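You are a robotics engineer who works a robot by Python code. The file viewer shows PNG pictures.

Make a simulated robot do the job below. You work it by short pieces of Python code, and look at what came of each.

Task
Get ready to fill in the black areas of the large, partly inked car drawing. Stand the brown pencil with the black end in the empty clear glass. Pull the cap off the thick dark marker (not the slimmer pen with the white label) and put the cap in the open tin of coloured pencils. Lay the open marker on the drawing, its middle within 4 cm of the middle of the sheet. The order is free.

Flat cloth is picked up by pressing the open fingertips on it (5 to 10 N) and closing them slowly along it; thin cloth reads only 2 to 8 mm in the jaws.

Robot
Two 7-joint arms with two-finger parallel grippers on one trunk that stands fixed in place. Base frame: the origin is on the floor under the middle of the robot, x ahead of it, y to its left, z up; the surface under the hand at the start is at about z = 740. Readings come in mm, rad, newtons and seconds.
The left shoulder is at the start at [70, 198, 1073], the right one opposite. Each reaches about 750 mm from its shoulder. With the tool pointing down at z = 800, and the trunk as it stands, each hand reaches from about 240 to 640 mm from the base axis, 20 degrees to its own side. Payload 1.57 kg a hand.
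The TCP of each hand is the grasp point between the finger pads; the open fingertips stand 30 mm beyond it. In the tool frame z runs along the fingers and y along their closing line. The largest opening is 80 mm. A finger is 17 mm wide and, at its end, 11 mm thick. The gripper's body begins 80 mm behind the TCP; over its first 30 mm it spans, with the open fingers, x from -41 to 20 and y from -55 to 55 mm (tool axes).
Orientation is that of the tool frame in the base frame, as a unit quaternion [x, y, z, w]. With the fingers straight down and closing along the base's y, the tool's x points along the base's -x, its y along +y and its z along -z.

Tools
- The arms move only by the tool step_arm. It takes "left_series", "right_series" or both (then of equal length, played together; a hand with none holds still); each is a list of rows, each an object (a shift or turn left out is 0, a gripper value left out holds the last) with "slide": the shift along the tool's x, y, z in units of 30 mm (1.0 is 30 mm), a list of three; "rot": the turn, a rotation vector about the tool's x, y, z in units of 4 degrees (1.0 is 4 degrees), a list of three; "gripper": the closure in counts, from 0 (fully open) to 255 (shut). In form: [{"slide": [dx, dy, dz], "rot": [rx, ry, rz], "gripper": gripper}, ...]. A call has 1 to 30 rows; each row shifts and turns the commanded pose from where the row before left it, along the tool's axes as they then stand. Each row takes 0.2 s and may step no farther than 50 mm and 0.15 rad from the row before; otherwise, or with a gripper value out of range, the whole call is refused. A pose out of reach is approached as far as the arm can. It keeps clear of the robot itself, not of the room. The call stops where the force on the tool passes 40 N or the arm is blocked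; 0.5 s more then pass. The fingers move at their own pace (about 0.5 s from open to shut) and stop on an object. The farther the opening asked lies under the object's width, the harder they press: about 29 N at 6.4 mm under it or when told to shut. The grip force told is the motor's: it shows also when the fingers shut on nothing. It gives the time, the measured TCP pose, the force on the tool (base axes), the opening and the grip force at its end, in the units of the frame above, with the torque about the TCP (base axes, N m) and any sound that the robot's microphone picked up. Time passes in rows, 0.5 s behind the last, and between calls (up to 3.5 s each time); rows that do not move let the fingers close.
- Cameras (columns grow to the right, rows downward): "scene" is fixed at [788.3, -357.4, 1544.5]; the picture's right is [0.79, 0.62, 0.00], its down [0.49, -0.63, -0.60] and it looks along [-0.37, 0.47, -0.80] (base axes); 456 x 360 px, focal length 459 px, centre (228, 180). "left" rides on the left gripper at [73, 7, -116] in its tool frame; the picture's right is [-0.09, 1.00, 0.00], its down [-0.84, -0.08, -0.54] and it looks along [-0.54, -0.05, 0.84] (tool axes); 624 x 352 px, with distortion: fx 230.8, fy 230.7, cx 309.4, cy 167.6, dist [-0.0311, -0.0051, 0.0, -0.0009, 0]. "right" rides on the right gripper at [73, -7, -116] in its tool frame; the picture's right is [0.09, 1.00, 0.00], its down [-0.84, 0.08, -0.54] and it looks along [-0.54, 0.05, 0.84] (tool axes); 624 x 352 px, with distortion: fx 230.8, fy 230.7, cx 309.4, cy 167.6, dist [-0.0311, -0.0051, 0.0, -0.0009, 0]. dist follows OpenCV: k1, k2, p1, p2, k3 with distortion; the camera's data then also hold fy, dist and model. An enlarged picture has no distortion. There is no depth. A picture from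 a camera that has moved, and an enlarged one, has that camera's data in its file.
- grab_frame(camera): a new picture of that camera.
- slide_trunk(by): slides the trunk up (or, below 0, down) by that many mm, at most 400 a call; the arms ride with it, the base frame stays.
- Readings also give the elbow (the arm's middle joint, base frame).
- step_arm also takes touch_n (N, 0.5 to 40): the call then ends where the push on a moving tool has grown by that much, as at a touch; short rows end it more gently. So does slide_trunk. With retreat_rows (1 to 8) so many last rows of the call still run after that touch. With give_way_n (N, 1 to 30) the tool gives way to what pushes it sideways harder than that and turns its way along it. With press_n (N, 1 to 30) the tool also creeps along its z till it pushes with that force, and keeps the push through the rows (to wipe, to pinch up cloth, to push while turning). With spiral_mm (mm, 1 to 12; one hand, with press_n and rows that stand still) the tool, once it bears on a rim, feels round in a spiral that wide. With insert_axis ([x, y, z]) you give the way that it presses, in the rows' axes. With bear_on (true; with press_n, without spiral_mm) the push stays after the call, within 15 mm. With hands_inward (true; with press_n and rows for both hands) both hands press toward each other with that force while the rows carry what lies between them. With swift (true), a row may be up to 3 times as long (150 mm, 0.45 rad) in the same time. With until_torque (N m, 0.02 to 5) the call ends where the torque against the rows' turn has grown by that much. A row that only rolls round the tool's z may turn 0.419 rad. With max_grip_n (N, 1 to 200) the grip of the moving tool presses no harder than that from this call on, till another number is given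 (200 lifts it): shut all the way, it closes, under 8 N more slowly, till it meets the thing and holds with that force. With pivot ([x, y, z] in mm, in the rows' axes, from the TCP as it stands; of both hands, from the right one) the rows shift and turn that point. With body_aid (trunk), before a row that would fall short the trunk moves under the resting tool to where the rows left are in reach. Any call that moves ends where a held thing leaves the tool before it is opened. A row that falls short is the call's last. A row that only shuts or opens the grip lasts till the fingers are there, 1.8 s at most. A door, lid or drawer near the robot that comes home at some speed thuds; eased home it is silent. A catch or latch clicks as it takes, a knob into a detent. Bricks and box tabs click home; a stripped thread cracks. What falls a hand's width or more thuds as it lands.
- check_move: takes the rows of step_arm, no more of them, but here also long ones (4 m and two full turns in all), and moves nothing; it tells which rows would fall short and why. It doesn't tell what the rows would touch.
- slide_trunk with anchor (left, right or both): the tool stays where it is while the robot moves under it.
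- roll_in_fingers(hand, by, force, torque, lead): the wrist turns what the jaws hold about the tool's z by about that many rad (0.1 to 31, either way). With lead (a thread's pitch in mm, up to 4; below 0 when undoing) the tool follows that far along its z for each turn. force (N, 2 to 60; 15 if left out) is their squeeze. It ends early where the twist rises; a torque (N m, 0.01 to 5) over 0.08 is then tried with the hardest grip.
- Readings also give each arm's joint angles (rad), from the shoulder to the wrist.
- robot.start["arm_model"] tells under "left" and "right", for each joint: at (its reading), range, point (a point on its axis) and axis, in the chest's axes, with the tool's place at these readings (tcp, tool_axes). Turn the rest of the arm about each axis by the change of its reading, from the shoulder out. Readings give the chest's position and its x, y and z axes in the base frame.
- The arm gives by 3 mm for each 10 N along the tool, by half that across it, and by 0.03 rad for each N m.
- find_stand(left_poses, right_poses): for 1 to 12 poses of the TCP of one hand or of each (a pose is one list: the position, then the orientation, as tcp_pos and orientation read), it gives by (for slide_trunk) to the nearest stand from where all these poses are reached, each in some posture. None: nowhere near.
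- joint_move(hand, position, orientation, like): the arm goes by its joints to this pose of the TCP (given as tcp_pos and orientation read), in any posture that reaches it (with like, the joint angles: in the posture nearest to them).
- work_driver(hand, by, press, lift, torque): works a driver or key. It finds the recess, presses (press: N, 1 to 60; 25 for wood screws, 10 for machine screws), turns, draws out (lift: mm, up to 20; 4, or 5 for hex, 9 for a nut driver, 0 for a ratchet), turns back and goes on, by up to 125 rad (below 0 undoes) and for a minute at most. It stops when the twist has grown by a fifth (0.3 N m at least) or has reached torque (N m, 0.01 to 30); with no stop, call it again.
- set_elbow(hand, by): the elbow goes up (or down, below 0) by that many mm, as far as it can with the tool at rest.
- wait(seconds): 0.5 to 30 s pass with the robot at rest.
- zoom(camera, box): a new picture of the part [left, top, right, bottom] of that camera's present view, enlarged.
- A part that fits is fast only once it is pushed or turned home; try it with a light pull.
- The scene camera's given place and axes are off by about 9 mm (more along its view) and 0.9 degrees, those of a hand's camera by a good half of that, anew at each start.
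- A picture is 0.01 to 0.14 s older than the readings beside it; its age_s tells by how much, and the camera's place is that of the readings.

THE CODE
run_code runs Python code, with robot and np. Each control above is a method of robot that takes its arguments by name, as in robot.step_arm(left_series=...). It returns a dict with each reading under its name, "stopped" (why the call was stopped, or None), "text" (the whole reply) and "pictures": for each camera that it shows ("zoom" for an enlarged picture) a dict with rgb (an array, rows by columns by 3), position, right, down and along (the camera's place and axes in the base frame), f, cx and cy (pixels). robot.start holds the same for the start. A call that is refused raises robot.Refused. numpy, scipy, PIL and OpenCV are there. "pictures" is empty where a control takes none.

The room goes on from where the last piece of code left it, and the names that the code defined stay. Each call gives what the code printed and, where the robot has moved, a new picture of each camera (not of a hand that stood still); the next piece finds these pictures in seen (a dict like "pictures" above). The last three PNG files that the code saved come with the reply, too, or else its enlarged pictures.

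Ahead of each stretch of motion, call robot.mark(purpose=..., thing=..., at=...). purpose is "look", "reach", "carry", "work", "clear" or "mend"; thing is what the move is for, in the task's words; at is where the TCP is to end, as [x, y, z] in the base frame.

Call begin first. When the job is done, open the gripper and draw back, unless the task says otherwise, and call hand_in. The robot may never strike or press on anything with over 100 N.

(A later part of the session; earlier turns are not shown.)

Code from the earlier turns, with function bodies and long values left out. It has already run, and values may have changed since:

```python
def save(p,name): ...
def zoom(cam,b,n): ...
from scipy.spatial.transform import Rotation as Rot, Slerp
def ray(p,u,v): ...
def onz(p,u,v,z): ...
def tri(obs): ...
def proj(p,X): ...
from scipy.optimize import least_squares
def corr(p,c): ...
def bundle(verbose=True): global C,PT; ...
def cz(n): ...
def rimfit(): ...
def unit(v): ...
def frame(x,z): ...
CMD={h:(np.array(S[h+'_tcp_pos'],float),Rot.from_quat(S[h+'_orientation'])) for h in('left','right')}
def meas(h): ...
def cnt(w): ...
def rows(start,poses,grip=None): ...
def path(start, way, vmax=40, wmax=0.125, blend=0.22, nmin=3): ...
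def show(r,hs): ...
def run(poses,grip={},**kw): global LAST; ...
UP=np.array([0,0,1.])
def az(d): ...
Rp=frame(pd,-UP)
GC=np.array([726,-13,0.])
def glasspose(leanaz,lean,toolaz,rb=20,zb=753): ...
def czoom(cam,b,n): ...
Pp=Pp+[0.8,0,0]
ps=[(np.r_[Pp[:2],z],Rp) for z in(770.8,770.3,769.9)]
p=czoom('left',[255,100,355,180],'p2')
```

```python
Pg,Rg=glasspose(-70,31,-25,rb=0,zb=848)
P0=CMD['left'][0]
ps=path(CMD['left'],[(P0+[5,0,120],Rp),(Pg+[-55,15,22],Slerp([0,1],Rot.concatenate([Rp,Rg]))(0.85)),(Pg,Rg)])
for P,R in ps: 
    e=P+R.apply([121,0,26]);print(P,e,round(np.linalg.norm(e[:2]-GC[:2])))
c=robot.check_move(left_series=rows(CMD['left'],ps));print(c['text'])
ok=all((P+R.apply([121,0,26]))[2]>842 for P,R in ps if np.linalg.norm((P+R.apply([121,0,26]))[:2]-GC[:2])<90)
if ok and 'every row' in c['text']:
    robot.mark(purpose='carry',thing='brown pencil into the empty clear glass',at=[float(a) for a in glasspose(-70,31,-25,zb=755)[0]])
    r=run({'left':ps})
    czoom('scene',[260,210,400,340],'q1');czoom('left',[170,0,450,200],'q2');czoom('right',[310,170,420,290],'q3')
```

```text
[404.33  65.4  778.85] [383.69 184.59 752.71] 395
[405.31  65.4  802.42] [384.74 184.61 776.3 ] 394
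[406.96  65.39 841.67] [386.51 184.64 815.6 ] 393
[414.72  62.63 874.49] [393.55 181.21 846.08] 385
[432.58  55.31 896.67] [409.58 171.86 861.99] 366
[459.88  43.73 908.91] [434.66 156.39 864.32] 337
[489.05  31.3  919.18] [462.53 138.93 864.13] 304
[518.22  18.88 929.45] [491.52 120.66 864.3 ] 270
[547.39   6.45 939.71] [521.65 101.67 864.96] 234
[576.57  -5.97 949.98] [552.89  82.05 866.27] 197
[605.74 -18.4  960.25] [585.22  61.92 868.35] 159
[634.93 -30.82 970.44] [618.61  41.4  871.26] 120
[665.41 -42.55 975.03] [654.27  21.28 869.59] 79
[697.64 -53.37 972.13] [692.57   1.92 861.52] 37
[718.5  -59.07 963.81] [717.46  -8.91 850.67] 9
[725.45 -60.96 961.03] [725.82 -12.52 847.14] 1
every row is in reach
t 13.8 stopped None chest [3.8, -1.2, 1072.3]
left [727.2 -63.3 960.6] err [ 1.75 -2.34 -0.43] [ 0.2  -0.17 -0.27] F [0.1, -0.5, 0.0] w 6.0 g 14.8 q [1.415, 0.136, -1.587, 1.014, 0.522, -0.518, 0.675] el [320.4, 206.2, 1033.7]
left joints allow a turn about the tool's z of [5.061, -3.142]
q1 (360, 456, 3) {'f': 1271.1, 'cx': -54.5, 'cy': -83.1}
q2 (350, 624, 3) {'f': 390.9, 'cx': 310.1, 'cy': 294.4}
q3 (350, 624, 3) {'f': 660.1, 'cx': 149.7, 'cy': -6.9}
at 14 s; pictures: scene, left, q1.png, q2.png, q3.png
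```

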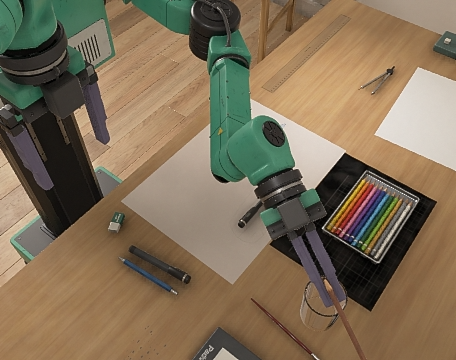

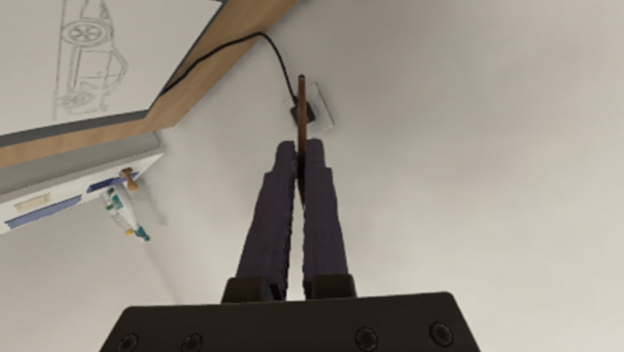

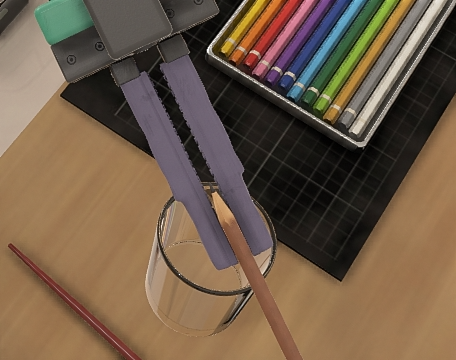

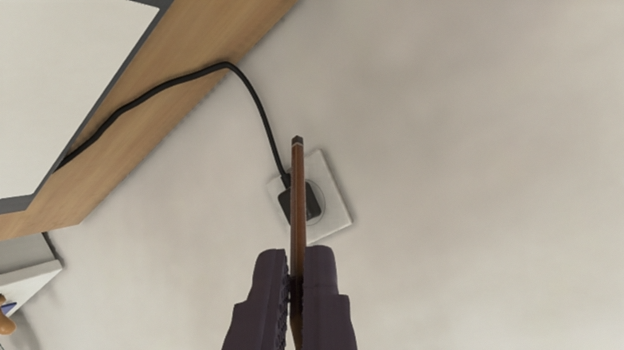

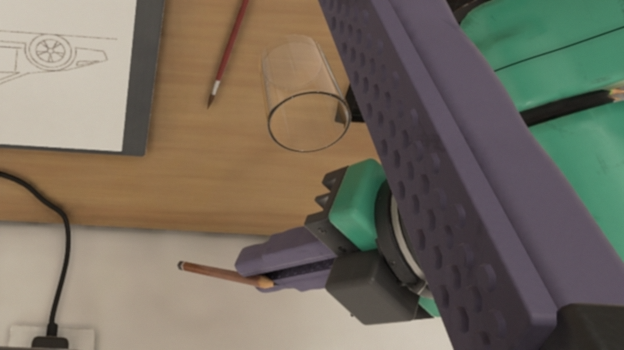

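```python
P,R=meas('left')
e,ee=tri([(cz('q2'),297,137),(cz('q3'),178,265)]);t,te=tri([(cz('q1'),214,185),(cz('q3'),277,284)])
print(e,ee,t,te,np.linalg.norm(e-t));print(R.inv().apply(e-P),R.inv().apply(t-P))
czoom('scene',[300,265,385,360],'q4');czoom('left',[250,60,350,220],'q5');czoom('right',[310,245,380,285],'q6');
```

```text
[ 854.89 -113.59  874.84] [1.1, 1.1] [724.19 -66.76 975.74] [2.2, 2.2] 171.62477049506938
[ 27.01  -1.28 159.56] [-14.13   0.86  -7.05]
q4 (360, 456, 3) {'f': 1739.4, 'cx': -205.9, 'cy': -322.1}
q5 (350, 624, 3) {'f': 501.3, 'cx': 332.4, 'cy': 235.9}
q6 (350, 624, 3) {'f': 1962.2, 'cx': 5.3, 'cy': -661.0}
at 14 s; pictures: q4.png, q5.png, q6.png
```

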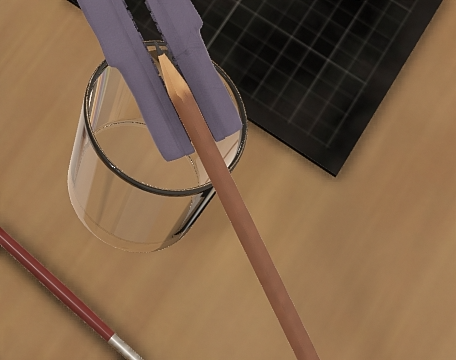

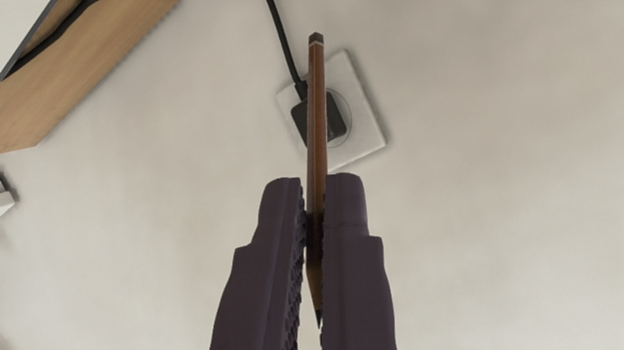

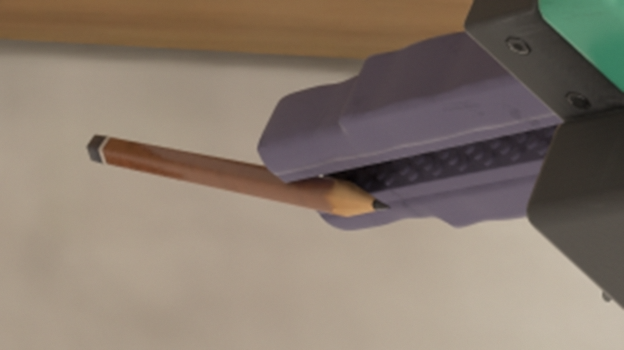

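```python
def pencil_tool(c1,c2):
    P,R=meas('left');e,ee=tri(c1);t,te=tri(c2);print(e,ee,t,te,np.linalg.norm(e-t));return R.inv().apply(e-P),R.inv().apply(t-P)
print(pencil_tool([(cz('q5'),316,35),(cz('q6'),90,147)],[(cz('q5'),319,329),(cz('q6'),390,206)]))
LAST=robot.wait(seconds=1);show(LAST,['left'])
czoom('left',[250,60,350,220],'q7');czoom('right',[310,245,380,285],'q8');
```

```text
[ 854.37 -113.43  875.32] [1.3, 1.3] [720.55 -67.92 978.76] [1.2, 1.2] 175.14535188021645
(array([ 26.77,  -1.26, 158.87]), array([-16.66,  -0.93, -10.81]))
t 14.8 stopped None chest [3.7, -1.2, 1072.3]
left [726.1 -61.5 961.5] err [ 0.65 -0.54  0.47] [ 0.29 -0.15 -0.17] F [1.0, -0.7, 0.0] w 6.0 g 14.1 q [1.414, 0.14, -1.585, 1.019, 0.517, -0.52, 0.677] el [320.4, 206.2, 1033.7]
left_mean force [0.01, -0.01, -0.24]
right_mean force [0.15, -0.12, -0.22]
q7 (350, 624, 3) {'f': 501.3, 'cx': 332.4, 'cy': 235.9}
q8 (350, 624, 3) {'f': 1962.2, 'cx': 5.3, 'cy': -661.0}
at 15 s; pictures: scene, q7.png, q8.png
```

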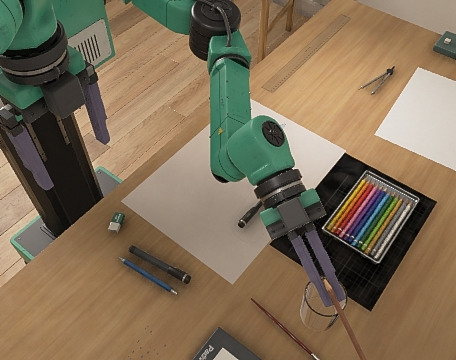

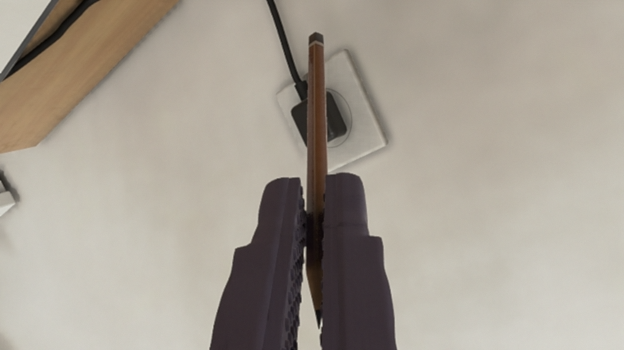

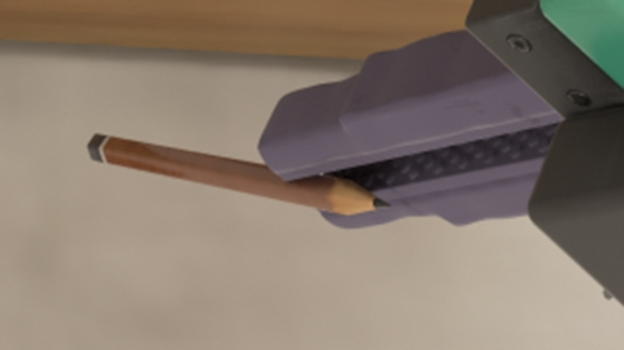

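```python
Et=np.array([26,-1,155.]);Dt=unit([43.4,-0.4,169.7])
def minrot(a,b):
    a,b=unit(a),unit(b);c=np.cross(a,b);return Rot.from_rotvec(unit(c)*np.arctan2(np.linalg.norm(c),a@b))
R0=CMD['left'][1];A=-20
dd=az(A)*np.sin(np.radians(33))-UP*np.cos(np.radians(33))
Rg=minrot(R0.apply(Dt),dd)*R0
GC=np.array([725.8,-13.8,0])
def endpose(E): return (np.array(E,float)-Rg.apply(Et),Rg)
pre=endpose(GC+az(A)*2+UP*842);fin=endpose(GC+az(A)*21+UP*754)
print(pre[0],fin[0],Rg.as_matrix().T)
ps=path(CMD['left'],[pre],vmax=25,wmax=0.08)
for P,R in ps: print(P,P+R.apply(Et))
c=robot.check_move(left_series=rows(CMD['left'],ps+[fin]));print(c['text'])
if 'every row' in c['text']:
    robot.mark(purpose='carry',thing='brown pencil into the empty clear glass',at=[float(a) for a in fin[0]])
    r=run({'left':ps})
    czoom('scene',[270,220,370,340],'q1');czoom('left',[230,0,380,130],'q2');czoom('right',[330,175,400,250],'q3')
    P,R=meas('left');print([proj(cz(n),P+R.apply(Et)) for n in('q1','q2','q3')])
```

```text
[640.19  23.6  966.89] [658.04  17.1  878.89] [[-0.44  0.57 -0.69]
 [ 0.63  0.75  0.22]
 [ 0.64 -0.34 -0.69]]
[722.41 -57.94 961.24] [ 845.54 -106.15  876.29]
[713.27 -48.88 961.86] [833.13 -96.2  871.88]
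[698.04 -33.78 962.91] [812.03 -79.47 864.82]
[682.82 -18.68 963.96] [790.45 -62.58 858.17]
[667.59  -3.58 965.  ] [768.41 -45.54 851.96]
[652.37  11.52 966.05] [745.94 -28.34 846.23]
[643.23  20.58 966.68] [732.27 -17.96 843.03]
[640.19  23.6  966.89] [727.68 -14.48 842.  ]
every row is in reach
t 16.7 stopped None chest [2.7, -1.1, 1074.0]
left [639.9  23.2 965.8] err [-0.29 -0.4  -1.09] [ 0.23 -0.2  -0.19] F [0.8, 0.6, -0.3] w 6.0 g 14.1 q [1.59, 0.555, -1.567, 1.621, 1.063, -0.93, 0.445] el [298.1, 306.8, 1077.9]
left joints allow a turn about the tool's z of [3.665, -3.316]
q1 (360, 456, 3) {'f': 1377.0, 'cx': -48.0, 'cy': -120.0}
q2 (350, 624, 3) {'f': 603.3, 'cx': 323.3, 'cy': 448.6}
q3 (350, 624, 3) {'f': 1066.7, 'cx': 52.3, 'cy': -34.6}
[array([252.94, 217.48]), array([304.04, 203.64]), array([317.71, 205.11])]
at 17 s; pictures: scene, left, q1.png, q2.png, q3.png
```

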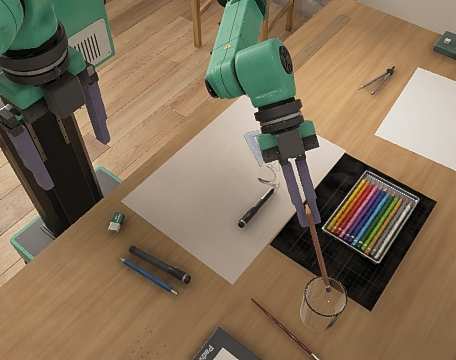

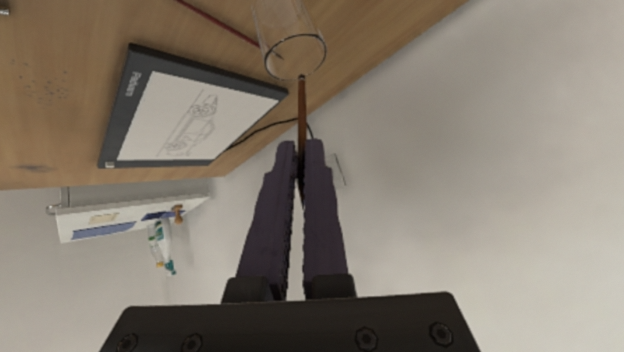

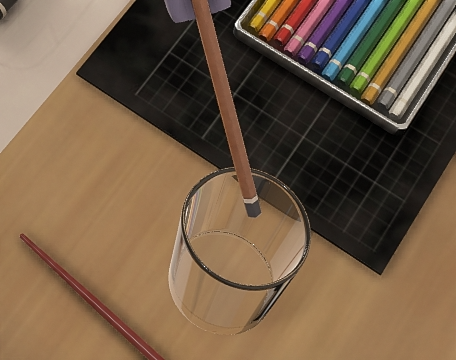

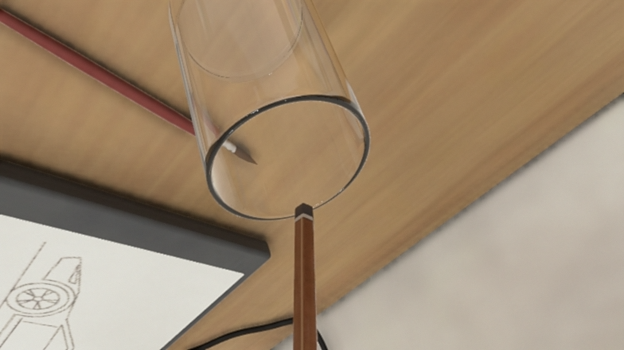

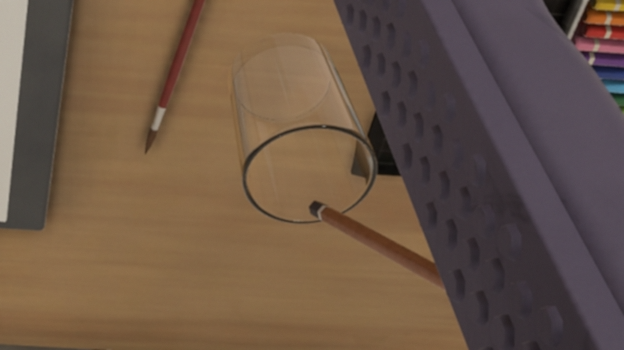

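```python
obs={'gl':[(130,147),(222,52),(337,160),(245,247),(152,207),(155,80),(308,88),(316,220)],'q3':[(245,172),(323,126),(375,165),(305,221)],'q2':[(208,168),(310,97),(368,138),(265,218),(240,122),(345,187)]}
s=least_squares(lambda x:[np.linalg.norm(onz(cz(n),u,v,x[2])[:2]-x[:2])-x[3] for n in obs for u,v in obs[n]],[720,0,820,35]);print('rim',s.x,s.fun)
obs={'gl':[(145,165),(190,154),(245,180),(275,228)],'rg':[(200,132),(320,126),(265,86),(255,181)],'q2':[(232,79),(190,55),(285,56),(302,15)]}
s=least_squares(lambda x:[np.linalg.norm(onz(cz(n),u,v,x[2])[:2]-x[:2])-x[3] for n in obs for u,v in obs[n]],[720,0,750,30]);print('inner bottom',s.x,s.fun)
e,ee=tri([(cz('q1'),254,212),(cz('q2'),304,207),(cz('q3'),315,208)]);print(e,ee,R.inv().apply(e-P))
```

```text
rim [725.97 -13.99 822.63  34.61] [-0.48  1.5   1.14 -0.81  0.63 -0.3   2.71  0.61  1.04  0.43 -2.26 -2.28  0.23 -0.81 -0.54 -0.17 -0.69  0.06]
inner bottom [725.12 -13.55 749.76  27.89] [ 1.    0.78  0.01  1.55  1.02 -1.4  -0.64  1.63 -0.71 -0.45 -1.44 -1.35]
[727.08 -14.82 843.57] [1.8, 0.6, 1.9] [ 24.44  -0.93 152.93]
at 17 s; pictures: none, as the robot has not moved
```

```python
Et=np.array([24.6,-1,153.])
mid=endpose(GC+az(A)*19+UP*766);fin=endpose(GC+az(A)*20+UP*753)
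r=run({'left':path(CMD['left'],[mid],vmax=18)})
if not r['stopped']: r=run({'left':path(CMD['left'],[fin],vmax=4)},touch_n=2.5)
czoom('scene',[280,245,360,340],'q1');czoom('left',[230,30,380,160],'q2');czoom('right',[330,175,400,250],'q3')
P,R=meas('left');print([proj(cz(n),P+R.apply(Et)) for n in('q1','q2','q3')])
```

```text
t 18.4 stopped None chest [2.8, -1.1, 1074.0]
left [656.9  18.9 888.9] err [0.07 0.99 0.36] [ 0.19 -0.19 -0.1 ] F [0.5, 0.1, 0.3] w 6.0 g 14.1 q [1.436, 0.483, -1.616, 1.48, 0.922, -0.789, 0.464] el [301.0, 289.5, 1043.7]
left joints allow a turn about the tool's z of [4.014, -3.316]
t 19.8 stopped None chest [2.7, -1.1, 1074.0]
left [659.7  16.3 874.7] err [ 1.93 -1.27 -0.84] [ 0.18 -0.06 -0.24] F [-0.1, 0.4, 0.6] w 6.0 g 14.6 q [1.41, 0.475, -1.623, 1.461, 0.894, -0.766, 0.473] el [303.4, 287.0, 1034.1]
left joints allow a turn about the tool's z of [4.189, -3.316]
q1 (360, 456, 3) {'f': 1739.4, 'cx': -120.6, 'cy': -246.3}
q2 (350, 624, 3) {'f': 610.9, 'cx': 323.4, 'cy': 370.2}
q3 (350, 624, 3) {'f': 1066.7, 'cx': 52.3, 'cy': -34.6}
[array([252.48, 296.04]), array([302.71, 128.67]), array([266.23, 115.83])]
at 20 s; pictures: scene, left, q1.png, q2.png, q3.png
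```

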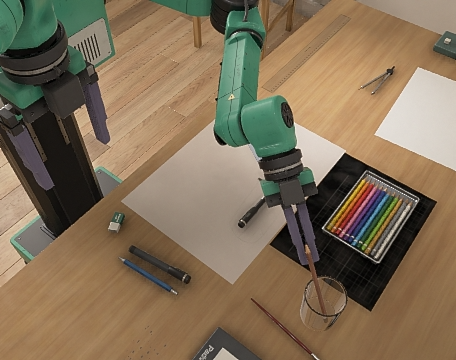

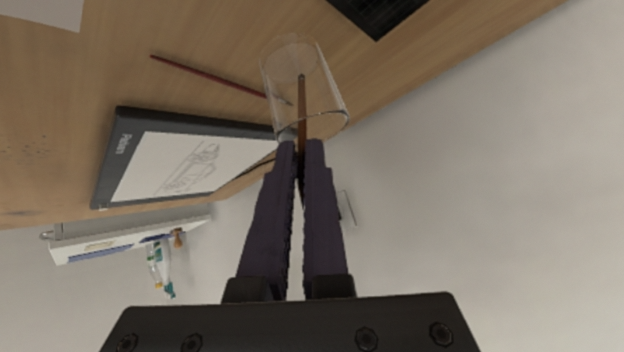

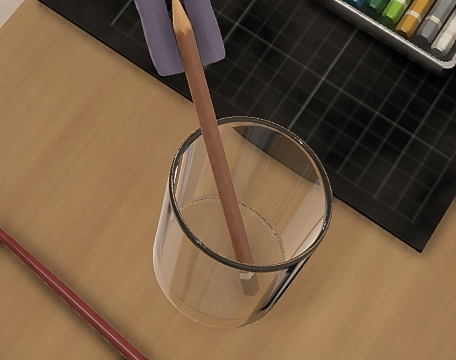

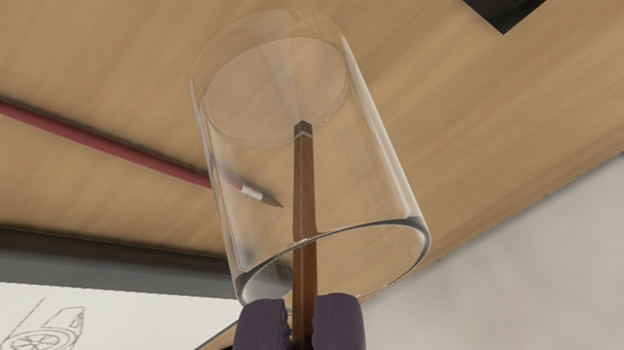

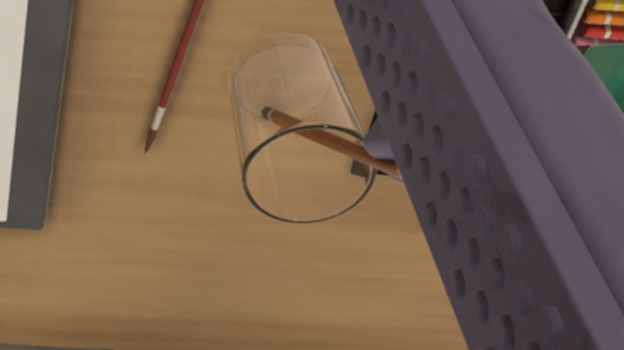

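```python
mb=np.array([373.1,-125.7,748.5]);mc=np.array([506.3,-107.2,749.5]);m=unit((mc-mb)*[1,1,0]);ml=np.cross(UP,m)
Gm=mb+m*57;Rm=frame(-m,-UP);Pm=np.r_[Gm[:2],772.];print(Pm,np.degrees(np.arctan2(m[1],m[0])))
Hm=np.array([422,40,880.]);Ph=Hm+UP*23.5
a=np.radians(25);pp=np.radians(10)
side=-ml*np.cos(pp)-UP*np.sin(pp);zc=side*np.cos(a)+m*np.sin(a);Rc=frame(-m,zc)
Cc=Hm+m*56;Pc=Cc-zc*22
zt=-UP*np.cos(a)+az(0)*np.sin(a);Rt=frame(-az(0),zt);Ct=np.array([688,230,764.]);Ptin=Ct-zt*22
P0,R0=CMD['left'];back=(P0-R0.apply([0,0,65]),R0);waitp=(Pc-zc*55,Rc)
print(waitp[0],np.degrees((R0.inv()*Rc).magnitude()),np.degrees((Rt.inv()*Rc).magnitude()))
Ls=[back,waitp,waitp,waitp,waitp,waitp,(Pc,Rc),(Pc+m*55,Rc),(Ptin+UP*50,Rt),(Ptin,Rt)]
r0=CMD['right'];Rs=[r0,r0,(Pm+UP*40,Rm),(Pm,Rm),(Pm+UP*80,Rm)]+[(Ph,Rm)]*5
print(robot.check_move(left_series=rows(CMD['left'],Ls),right_series=rows(r0,Rs))['text'])
```

```text
[ 429.56 -117.86  772.  ] 7.907162702958458
[435.78 111.3  892.12] 97.30556827592243 80.32444520480641
every row is in reach
at 20 s; pictures: scene
```

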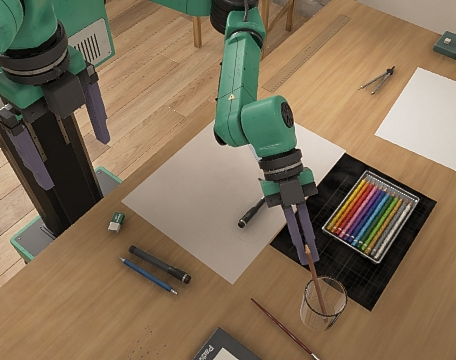

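```python
robot.mark(purpose='clear',thing='brown pencil in the glass',at=[float(a) for a in waitp[0]])
r=run({'left':[CMD['left']]*2},{'left':[16,40]})
czoom('scene',[275,225,365,340],'q1');czoom('left',[230,30,380,220],'q2');
```

```text
t 20.9 stopped None chest [2.8, -1.1, 1074.0]
left [659.8  16.2 874.7] err [ 2.03 -1.37 -0.84] [ 0.18 -0.06 -0.24] F [-0.2, 0.0, -0.5] w 40.5 g 0.1 q [1.41, 0.473, -1.623, 1.459, 0.897, -0.766, 0.471] el [304.6, 287.3, 1035.5]
left_mean force [0.24, -0.33, -0.21]
right_mean force [0.14, -0.02, -0.25]
left joints allow a turn about the tool's z of [4.189, -3.316]
q1 (360, 456, 3) {'f': 1436.9, 'cx': -60.0, 'cy': -140.9}
q2 (350, 624, 3) {'f': 419.7, 'cx': 319.9, 'cy': 254.3}
at 21 s; pictures: scene, left, q1.png, q2.png
```

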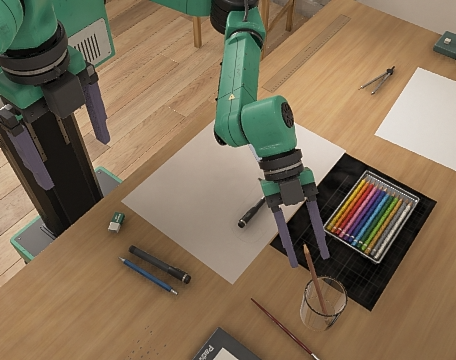

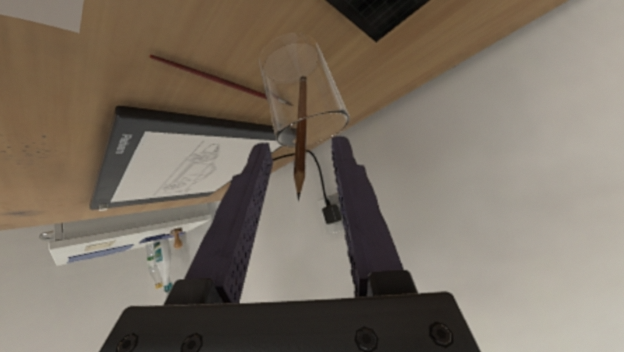

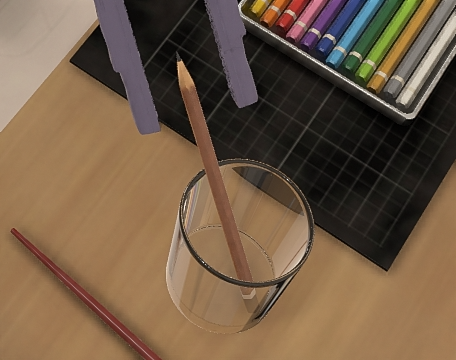

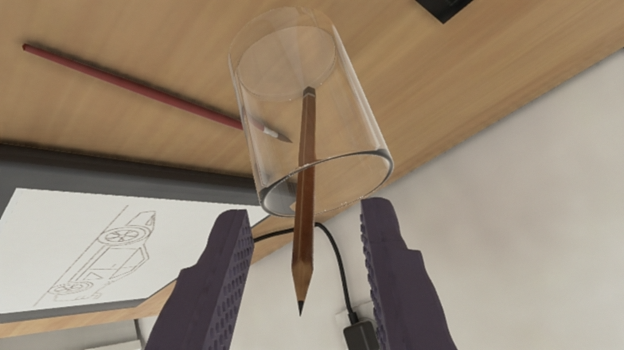

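```python
P0,R0=CMD['left'];back=(P0-R0.apply([0,0,85]),R0)
ps=path(CMD['left'],[back,waitp],blend=0.1)
tipw=P0+R0.apply([-10,0,-11])
print([np.round(R.inv().apply(tipw-P)) for P,R in ps[:7]])
c=robot.check_move(left_series=rows(CMD['left'],ps));print(len(ps),c['text'])
assert 'every row' in c['text']
r=run({'left':ps})
assert not r['stopped']
robot.mark(purpose='reach',thing='thick dark marker',at=[float(a) for a in Pm])
ps=path(CMD['right'],[(Pm+UP*32,Rm)],vmax=45)
r=run({'right':ps},{'right':[None]*3+[21]*(len(ps)-3)})
p=czoom('right',[240,60,380,240],'r1');czoom('scene',[110,215,210,305],'r2')
print(proj(p,mb),proj(p,mc))
P,R=meas('right')
for sy in(-1,1): print([proj(p,P+R.apply([sx*8.3,sy*(r['right_width']/2+.6),29.4])) for sx in(1,-1)])
```

```text
[array([-10.,  -0.,  -3.]), array([-10.,  -0.,  19.]), array([-12.,   1.,  50.]), array([-17.,   5.,  71.]), array([-24.,  10.,  85.]), array([-34.,  15.,  92.]), array([-45.,  19.,  98.])]
19 every row is in reach
t 25.8 stopped None chest [2.8, 0.9, 1072.3]
left [437.9 112.2 892.2] err [2.12 0.9  0.08] [ 0.36 -0.   -0.42] F [0.4, 0.7, -0.5] w 40.5 g 0.0 q [0.225, 1.464, -0.527, 2.229, 2.885, -0.272, -0.138] el [103.8, 445.2, 1041.2]
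left joints allow a turn about the tool's z of [3.665, -3.142]
t 28.8 stopped None chest [1.9, 1.5, 1073.5]
right [ 428.3 -118.1  806.1] err [-1.26 -0.24  2.1 ] [-0.02  0.23 -0.11] F [-0.3, 0.3, 0.1] w 21.1 g 0.0 q [1.782, 0.721, -2.03, 1.642, -1.428, 1.246, -2.414] el [271.0, -342.6, 1103.8]
right joints allow a turn about the tool's z of [5.411, -0.524]
r1 (350, 624, 3) {'f': 444.7, 'cx': 310.5, 'cy': 209.5}
r2 (360, 456, 3) {'f': 1836.0, 'cx': 500.0, 'cy': -140.0}
[317.22 -31.65] [290.49 278.09]
[array([270.91, 133.07]), array([268.89, 176.78])]
[array([337.56, 138.76]), array([331.74, 181.83])]
at 29 s; pictures: scene, right, left, r1.png, r2.png
```

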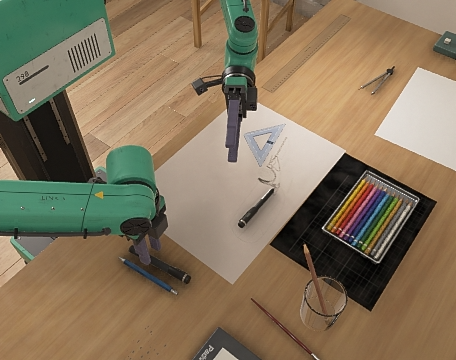

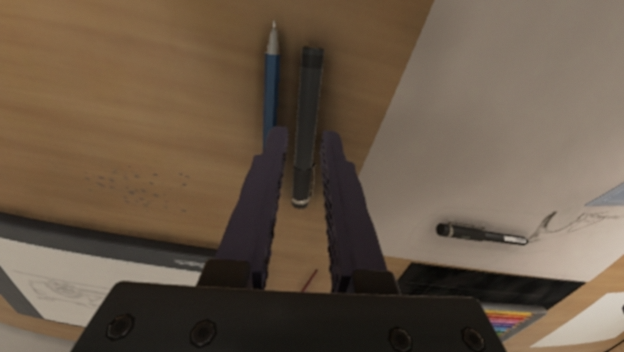

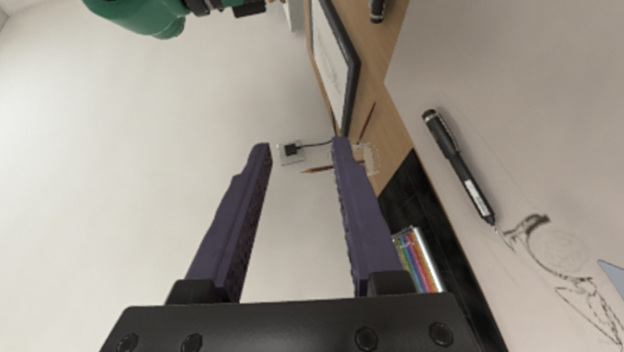

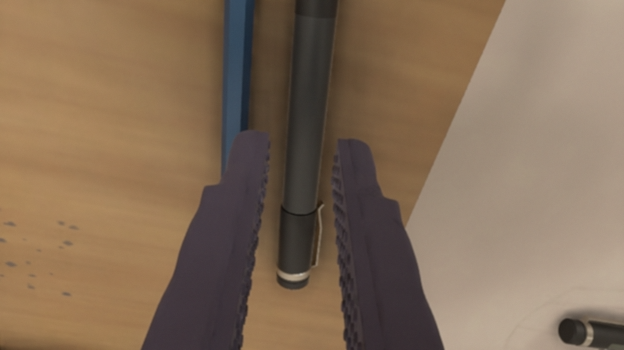

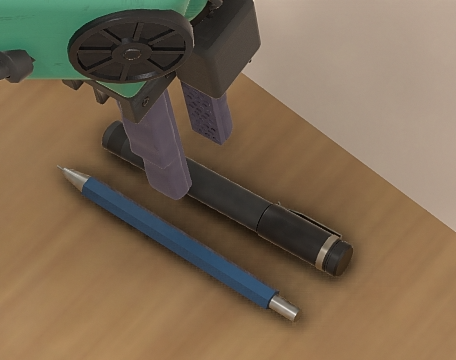

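```python
tl=lambda u,v,z:R.inv().apply(onz(p,u,v,z)-P)
E=[tl(u,v,748.5) for u,v in[(295,20),(335,20),(289,120),(324,120),(284,200),(317,200)]];print(E)
print('blue',tl(249,100,745),'fingers',[tl(u,v,P[2]-29.4) for u,v in[(240,131),(269,133),(338,139),(366,141)]])
off=np.mean([e[1] for e in E[:4]]);print(off)
tgt=P+R.apply([0,off,0]);print('lateral vs plan',(tgt-Pm)@ml)
assert abs((tgt-Pm)@ml)<2
Pm2=Pm+ml*((tgt-Pm)@ml);Pm2[2]=771.0
ps=[(np.r_[Pm2[:2],z],Rm) for z in(797,788,780,775,772.5,771.0)]
r=run({'right':ps},touch_n=3)
p=czoom('right',[250,80,360,220],'r1');czoom('scene',[125,230,195,295],'r2');
```

```text
[array([38.99, -6.2 , 57.75]), array([40.26,  7.69, 57.76]), array([ 2.13, -5.88, 57.61]), array([ 3.39,  7.84, 57.62]), array([-34.95,  -5.65,  57.46]), array([-33.63,   8.77,  57.47])]
blue [  7.54 -22.07  61.12] fingers [array([  8.1 , -21.39,  29.43]), array([  8.26, -11.79,  29.43]), array([ 8.22, 11.31, 29.44]), array([ 8.36, 20.76, 29.44])]
0.862593427527538
lateral vs plan 0.7965589469828924
t 30.6 stopped None chest [2.0, 1.4, 1073.5]
right [ 428.5 -117.3  773.1] err [-0.95 -0.23  2.1 ] [-0.02  0.34 -0.11] F [-0.2, 0.3, -0.5] w 21.1 g 0.1 q [1.71, 0.695, -2.049, 1.604, -1.468, 1.183, -2.412] el [278.5, -339.0, 1088.4]
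right joints allow a turn about the tool's z of [5.411, -0.524]
r1 (350, 624, 3) {'f': 573.8, 'cx': 322.7, 'cy': 219.4}
r2 (360, 456, 3) {'f': 2542.2, 'cx': 604.6, 'cy': -276.9}
at 31 s; pictures: scene, right, r1.png, r2.png
```

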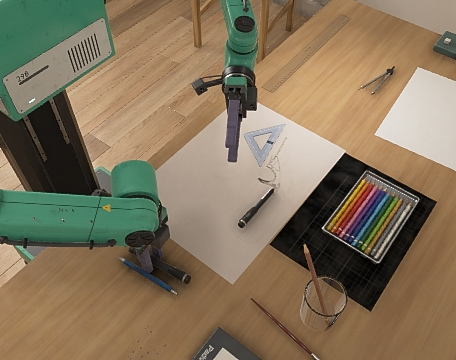

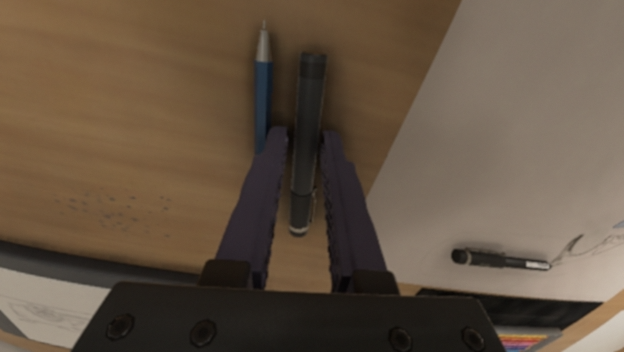

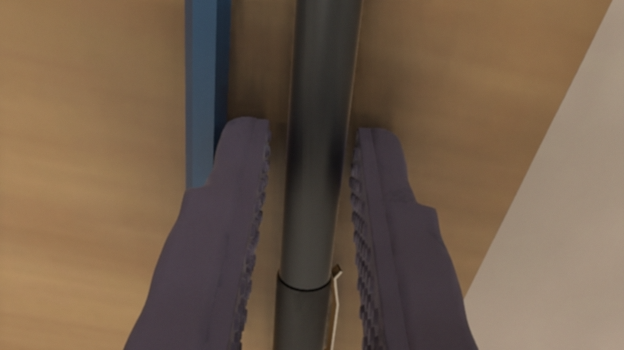

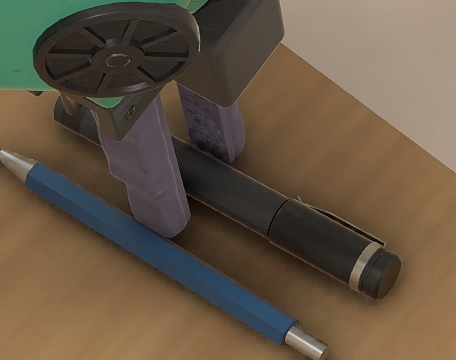

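```python
Pm3=Pm2+ml*0.6;Pm3[2]=769.2
r=run({'right':[(Pm3,Rm)]*4},{'right':[None,0,0,0]})
p=czoom('right',[250,40,360,245],'r1');czoom('scene',[125,230,195,295],'r2');
Pgrip,Rgrip=meas('right')
```

```text
t 31.7 stopped None chest [2.0, 1.5, 1073.5]
right [ 427.9 -117.6  770. ] err [-1.47 -1.12  0.8 ] [-0.02  0.34 -0.11] F [-1.0, -0.3, 0.0] w 13.4 g 28.7 q [1.705, 0.688, -2.049, 1.599, -1.468, 1.18, -2.41] el [280.9, -337.1, 1088.6]
left_mean force [0.33, 0.09, -0.05]
right_mean force [0.16, -0.34, 0.19]
right joints allow a turn about the tool's z of [5.411, -0.524]
r1 (350, 624, 3) {'f': 390.1, 'cx': 319.3, 'cy': 218.5}
r2 (360, 456, 3) {'f': 2542.2, 'cx': 604.6, 'cy': -276.9}
at 32 s; pictures: scene, right, r1.png, r2.png
```

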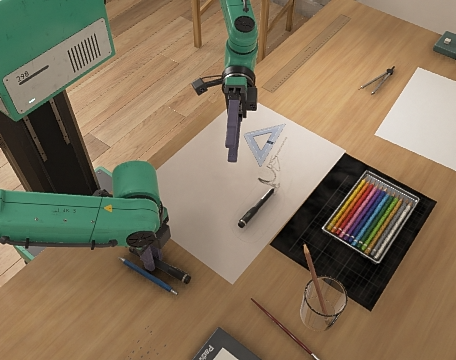

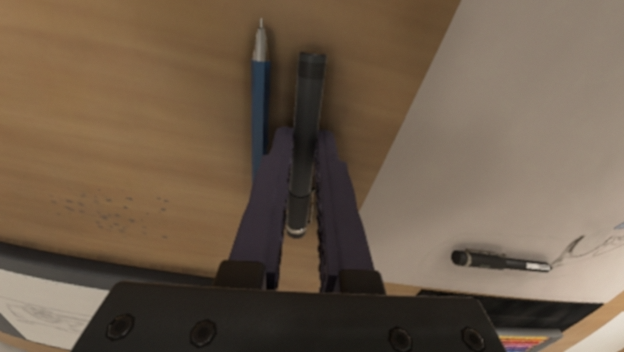

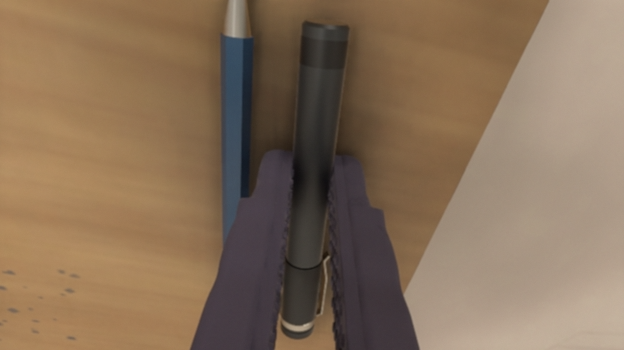

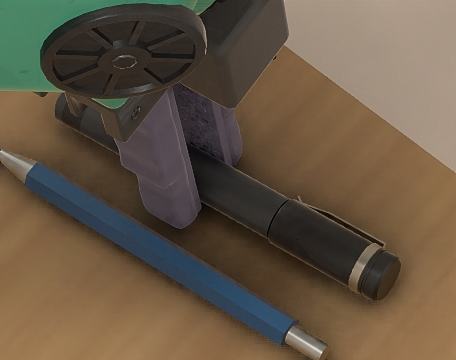

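```python
Ph=Hm+UP*21.5
robot.mark(purpose='carry',thing='thick dark marker, to the other hand for its cap',at=[float(a) for a in Ph])
ps=path(CMD['right'],[(CMD['right'][0]+UP*80,Rm),(Ph,Rm)],vmax=32,blend=0.15)
r=run({'right':ps})
czoom('right',[250,40,360,245],'r3');czoom('scene',[170,110,270,210],'r4');czoom('left',[170,0,400,200],'r5');
```

```text
t 34.9 stopped None chest [2.0, 1.6, 1073.4]
right [420.4  40.3 903.1] err [-1.6  0.3  1.6] [-0.01  0.11 -0.23] F [-0.6, -0.2, -0.5] w 13.4 g 29.2 q [1.887, 0.215, -1.861, 1.356, -1.22, 1.431, -2.204] el [310.5, -225.5, 1143.6]
right joints allow a turn about the tool's z of [5.585, -0.698]
r3 (350, 624, 3) {'f': 390.1, 'cx': 319.3, 'cy': 218.5}
r4 (360, 456, 3) {'f': 1652.4, 'cx': 256.8, 'cy': 252.0}
r5 (350, 624, 3) {'f': 391.9, 'cx': 355.0, 'cy': 294.5}
at 35 s; pictures: scene, right, r3.png, r4.png, r5.png
```

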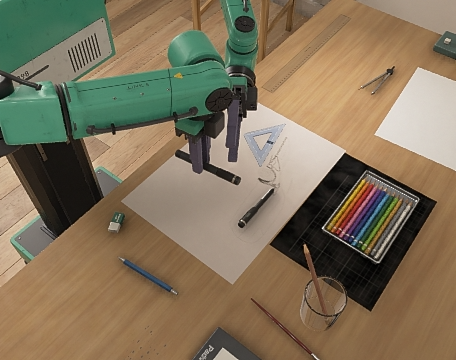

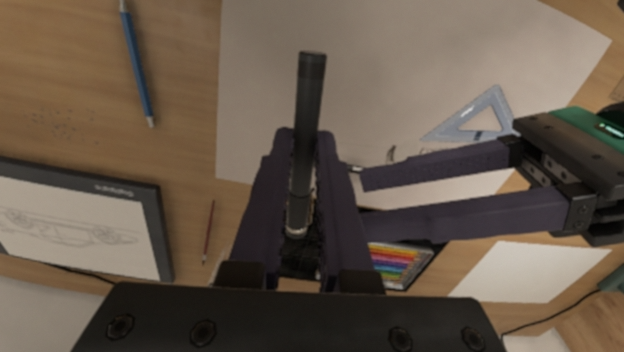

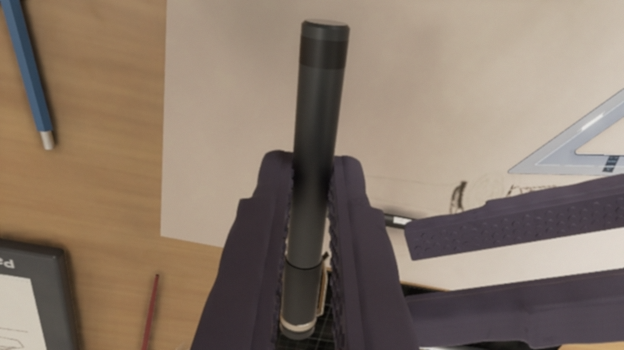

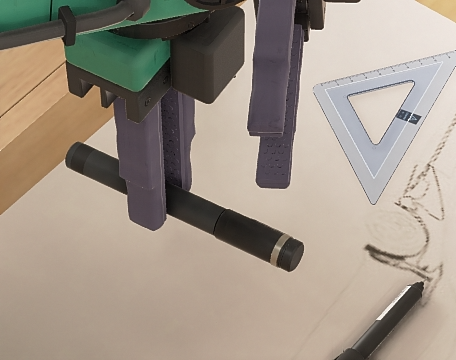

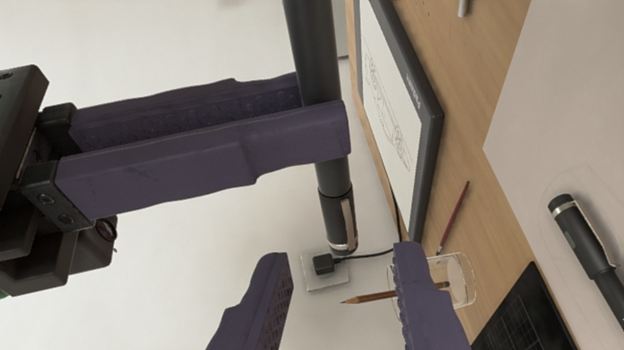

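```python
czoom('right',[270,180,330,245],'s1');czoom('scene',[208,160,253,195],'s2');czoom('left',[270,98,330,155],'s3');
```

```text
s1 (350, 624, 3) {'f': 1236.4, 'cx': 362.4, 'cy': -66.4}
s2 (360, 456, 3) {'f': 4651.2, 'cx': 202.7, 'cy': 205.3}
s3 (350, 624, 3) {'f': 1412.6, 'cx': 369.5, 'cy': 427.5}
at 35 s; pictures: s1.png, s2.png, s3.png
```

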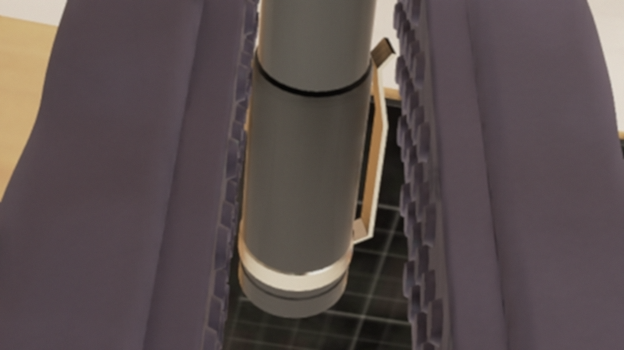

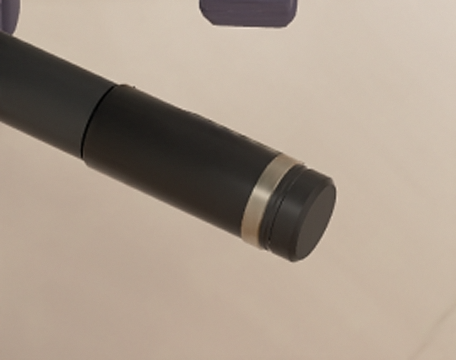

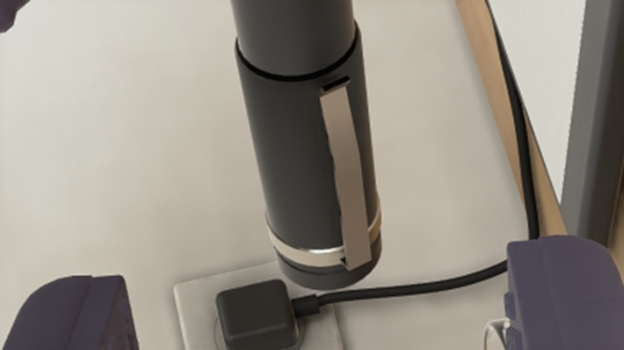

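```python
P,R=meas('right');PL,RL=meas('left')
def T3(o): 
    x,e=tri([(cz(n),u,v) for n,u,v in o]);print(x,e,'right tool',R.inv().apply(x-P),'left tool',RL.inv().apply(x-PL));return x
seam=T3([('s1',314,52),('s2',99,122),('s3',298,36)])
ring=T3([('s1',296,248),('s2',270,201),('s3',324,218)])
clip0=T3([('s1',389,44),('s3',335,84)])
clip1=T3([('s1',370,230),('s3',359,264)])
print(onz(cz('s2'),317,223,ring[2]))
print('fingers',[RL.inv().apply(onz(cz('s3'),u,v,z)-PL) for u,v,z in[]])
for u,v in[(123,276),(508,243)]:
    o,d=ray(cz('s3'),u,v);o=RL.inv().apply(o-PL);d=RL.inv().apply(d);print(o+d*(29.4-o[2])/d[2])
for nm,pt,uv in(('seam',seam,[(236,42),(360,30)]),('ring',ring,[(267,225),(381,211)])):
    for u,v in uv:
        o,d=ray(cz('s3'),u,v);print(nm,RL.inv().apply(o+d*((pt-o)@d)-PL))
```

```text
[457.1   43.48 881.21] [0.9, 1.4, 1.6] right tool [-36.84  -1.75  21.81] left tool [19.63 -1.99 71.61]
[492.5   48.09 882.11] [1.3, 1.8, 1.9] right tool [-72.54  -1.92  20.84] left tool [-12.76  -2.85  86.59]
[457.43  53.38 877.35] [0.6, 0.6] right tool [-38.5    8.01  25.67] left tool [14.4   3.57 64.2 ]
[492.71  58.79 877.62] [0.3, 0.3] right tool [-74.19   8.65  25.33] left tool [-18.27   3.47  78.57]
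[500.18  48.89 882.11]
fingers []
[  6.14 -20.17  29.4 ]
[ 6.45 22.14 29.4 ]
seam [18.43 -9.23 70.36]
seam [18.25  6.85 71.48]
ring [-14.07 -10.22  85.13]
ring [-13.85   7.02  86.4 ]
at 35 s; pictures: none, as the robot has not moved
```

```python
mm=unit(R.apply([-1,0,-0.012]));Cc=np.array([457.1,43.8,881.4])+mm*19.5
pp=np.radians(1);side=-ml*np.cos(pp)-UP*np.sin(pp);side=unit(side-mm*(side@mm));zc=side*np.cos(a)+mm*np.sin(a);Rc=frame(-mm,zc);Pc=Cc-zc*21.3
ps=path(CMD['left'],[(Pc,Rc)],vmax=14)
c=robot.check_move(left_series=rows(CMD['left'],ps+[(Pc+mm*d,Rc) for d in(10,20,30,40,50)]));print(len(ps),c['text'])
assert 'every row' in c['text']
robot.mark(purpose='reach',thing='cap of the thick dark marker',at=[float(x) for x in Pc])
r=run({'left':ps})
czoom('right',[250,150,380,270],'s1');czoom('scene',[195,140,275,205],'s2');czoom('left',[240,70,370,210],'s3');
print([proj(cz(n),Cc) for n in('s1','s2','s3')],r['right_tcp_pos'])
```

```text
7 every row is in reach
t 36.7 stopped None chest [2.0, 1.5, 1073.3]
left [465.5  64.5 881.8] err [ 0.58  0.17 -0.04] [ 0.02  0.17 -0.25] F [0.2, -0.2, -0.1] w 40.5 g 0.0 q [0.192, 1.082, -0.524, 2.136, 2.461, -0.272, 0.103] el [118.2, 412.0, 952.9]
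left joints allow a turn about the tool's z of [3.491, -3.142]
s1 (350, 624, 3) {'f': 667.0, 'cx': 295.3, 'cy': 51.1}
s2 (360, 456, 3) {'f': 2542.2, 'cx': 189.2, 'cy': 221.5}
s3 (350, 624, 3) {'f': 572.7, 'cx': 322.7, 'cy': 244.4}
[array([268.6 , 173.56]), array([188.7 , 200.77]), array([303.2 , 206.68])] [420.3, 40.3, 903.1]
at 37 s; pictures: scene, left, s1.png, s2.png, s3.png
```

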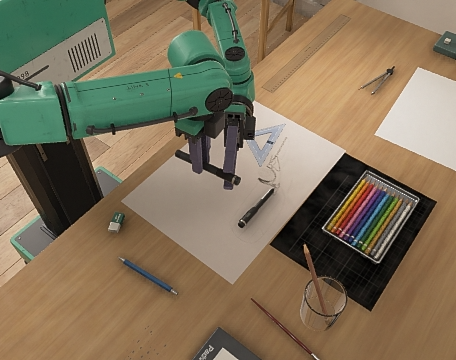

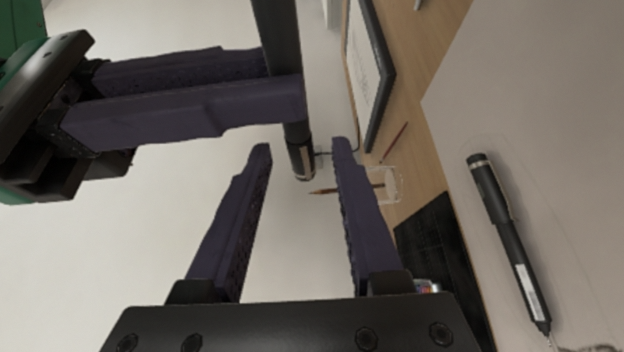

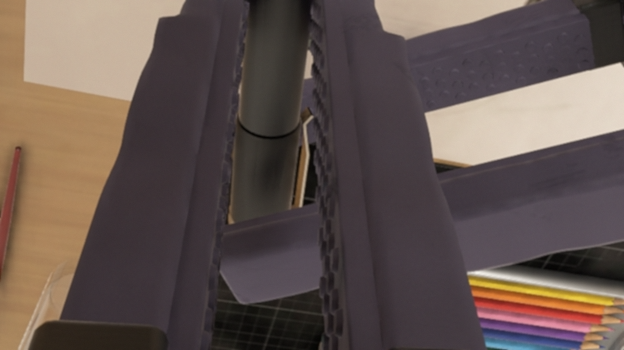

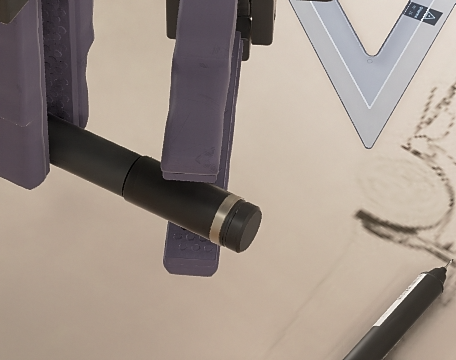

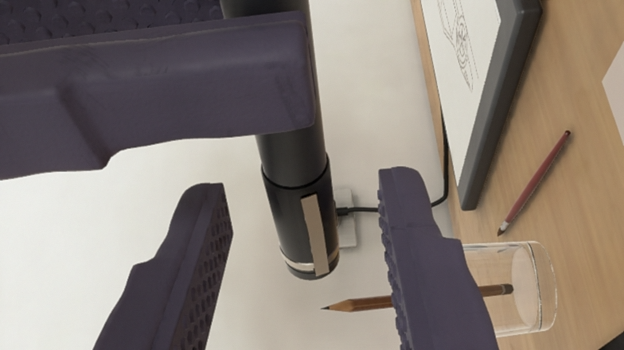

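```python
r=run({'left':[CMD['left']]*3},{'left':0},max_grip_n=200)
print(r['right_tcp_pos'],r['right_width'])
czoom('scene',[195,140,275,205],'s2');czoom('left',[255,115,350,200],'s3');
```

```text
t 37.9 stopped None chest [2.1, 1.5, 1073.3]
left [465.9  64.6 881.9] err [0.98 0.27 0.06] [-0.1   0.3  -0.27] F [-0.3, -0.2, 1.2] w 15.5 g 29.5 q [0.194, 1.082, -0.524, 2.135, 2.463, -0.272, 0.103] el [117.2, 412.2, 951.2]
left_mean force [0.41, -0.29, -0.08]
right_mean force [-0.16, 0.21, -0.45]
left joints allow a turn about the tool's z of [3.491, -3.142]
[420.4, 40.3, 903.0] 13.4
s2 (360, 456, 3) {'f': 2542.2, 'cx': 189.2, 'cy': 221.5}
s3 (350, 624, 3) {'f': 947.1, 'cx': 340.2, 'cy': 216.9}
at 38 s; pictures: scene, left, s2.png, s3.png
```

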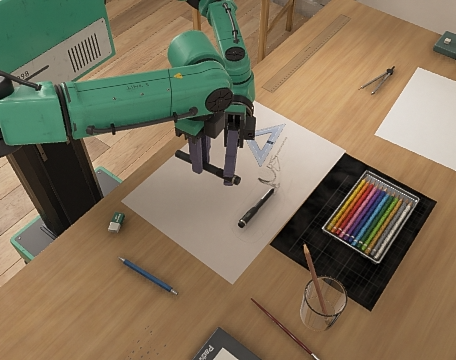

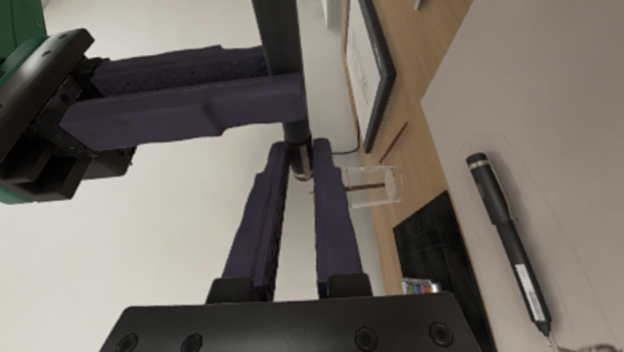

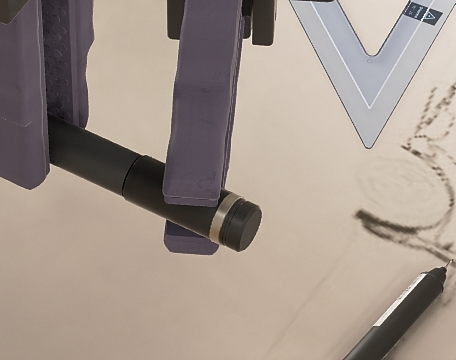

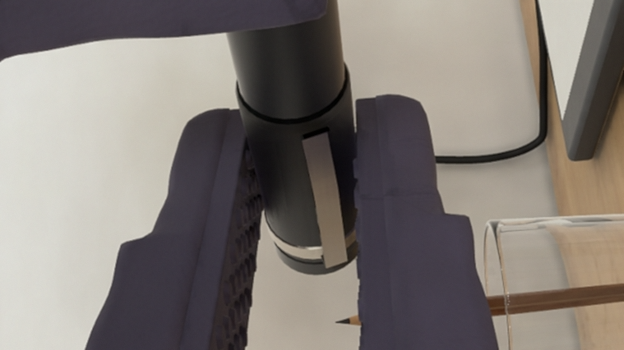

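```python
robot.mark(purpose='work',thing='pull the cap off the thick dark marker',at=[float(x) for x in Pc+mm*50])
r=run({'left':[(Pc+mm*d,Rc) for d in(1.5,3.5,6,8.5,11,13.5,16)]})
print(r['right_tcp_pos'],r['right_width'],r['right_wrist_force'])
czoom('scene',[195,140,275,205],'s2');czoom('left',[255,100,350,200],'s3');
```

```text
t 40.2 stopped None chest [2.2, 1.5, 1073.3]
left [481.9  68.2 880.5] err [ 1.12  1.73 -1.5 ] [-0.1   0.3  -0.27] F [0.1, 0.9, 0.5] w 15.4 g 28.8 q [0.26, 1.051, -0.56, 2.077, 2.431, -0.297, 0.138] el [129.5, 407.5, 947.9]
left joints allow a turn about the tool's z of [3.491, -3.142]
heard pop
[420.4, 40.3, 903.1] 13.4 [0.3, -0.8, -0.6]
s2 (360, 456, 3) {'f': 2542.2, 'cx': 189.2, 'cy': 221.5}
s3 (350, 624, 3) {'f': 805.2, 'cx': 335.9, 'cy': 236.8}
at 40 s; pictures: scene, left, s2.png, s3.png
```

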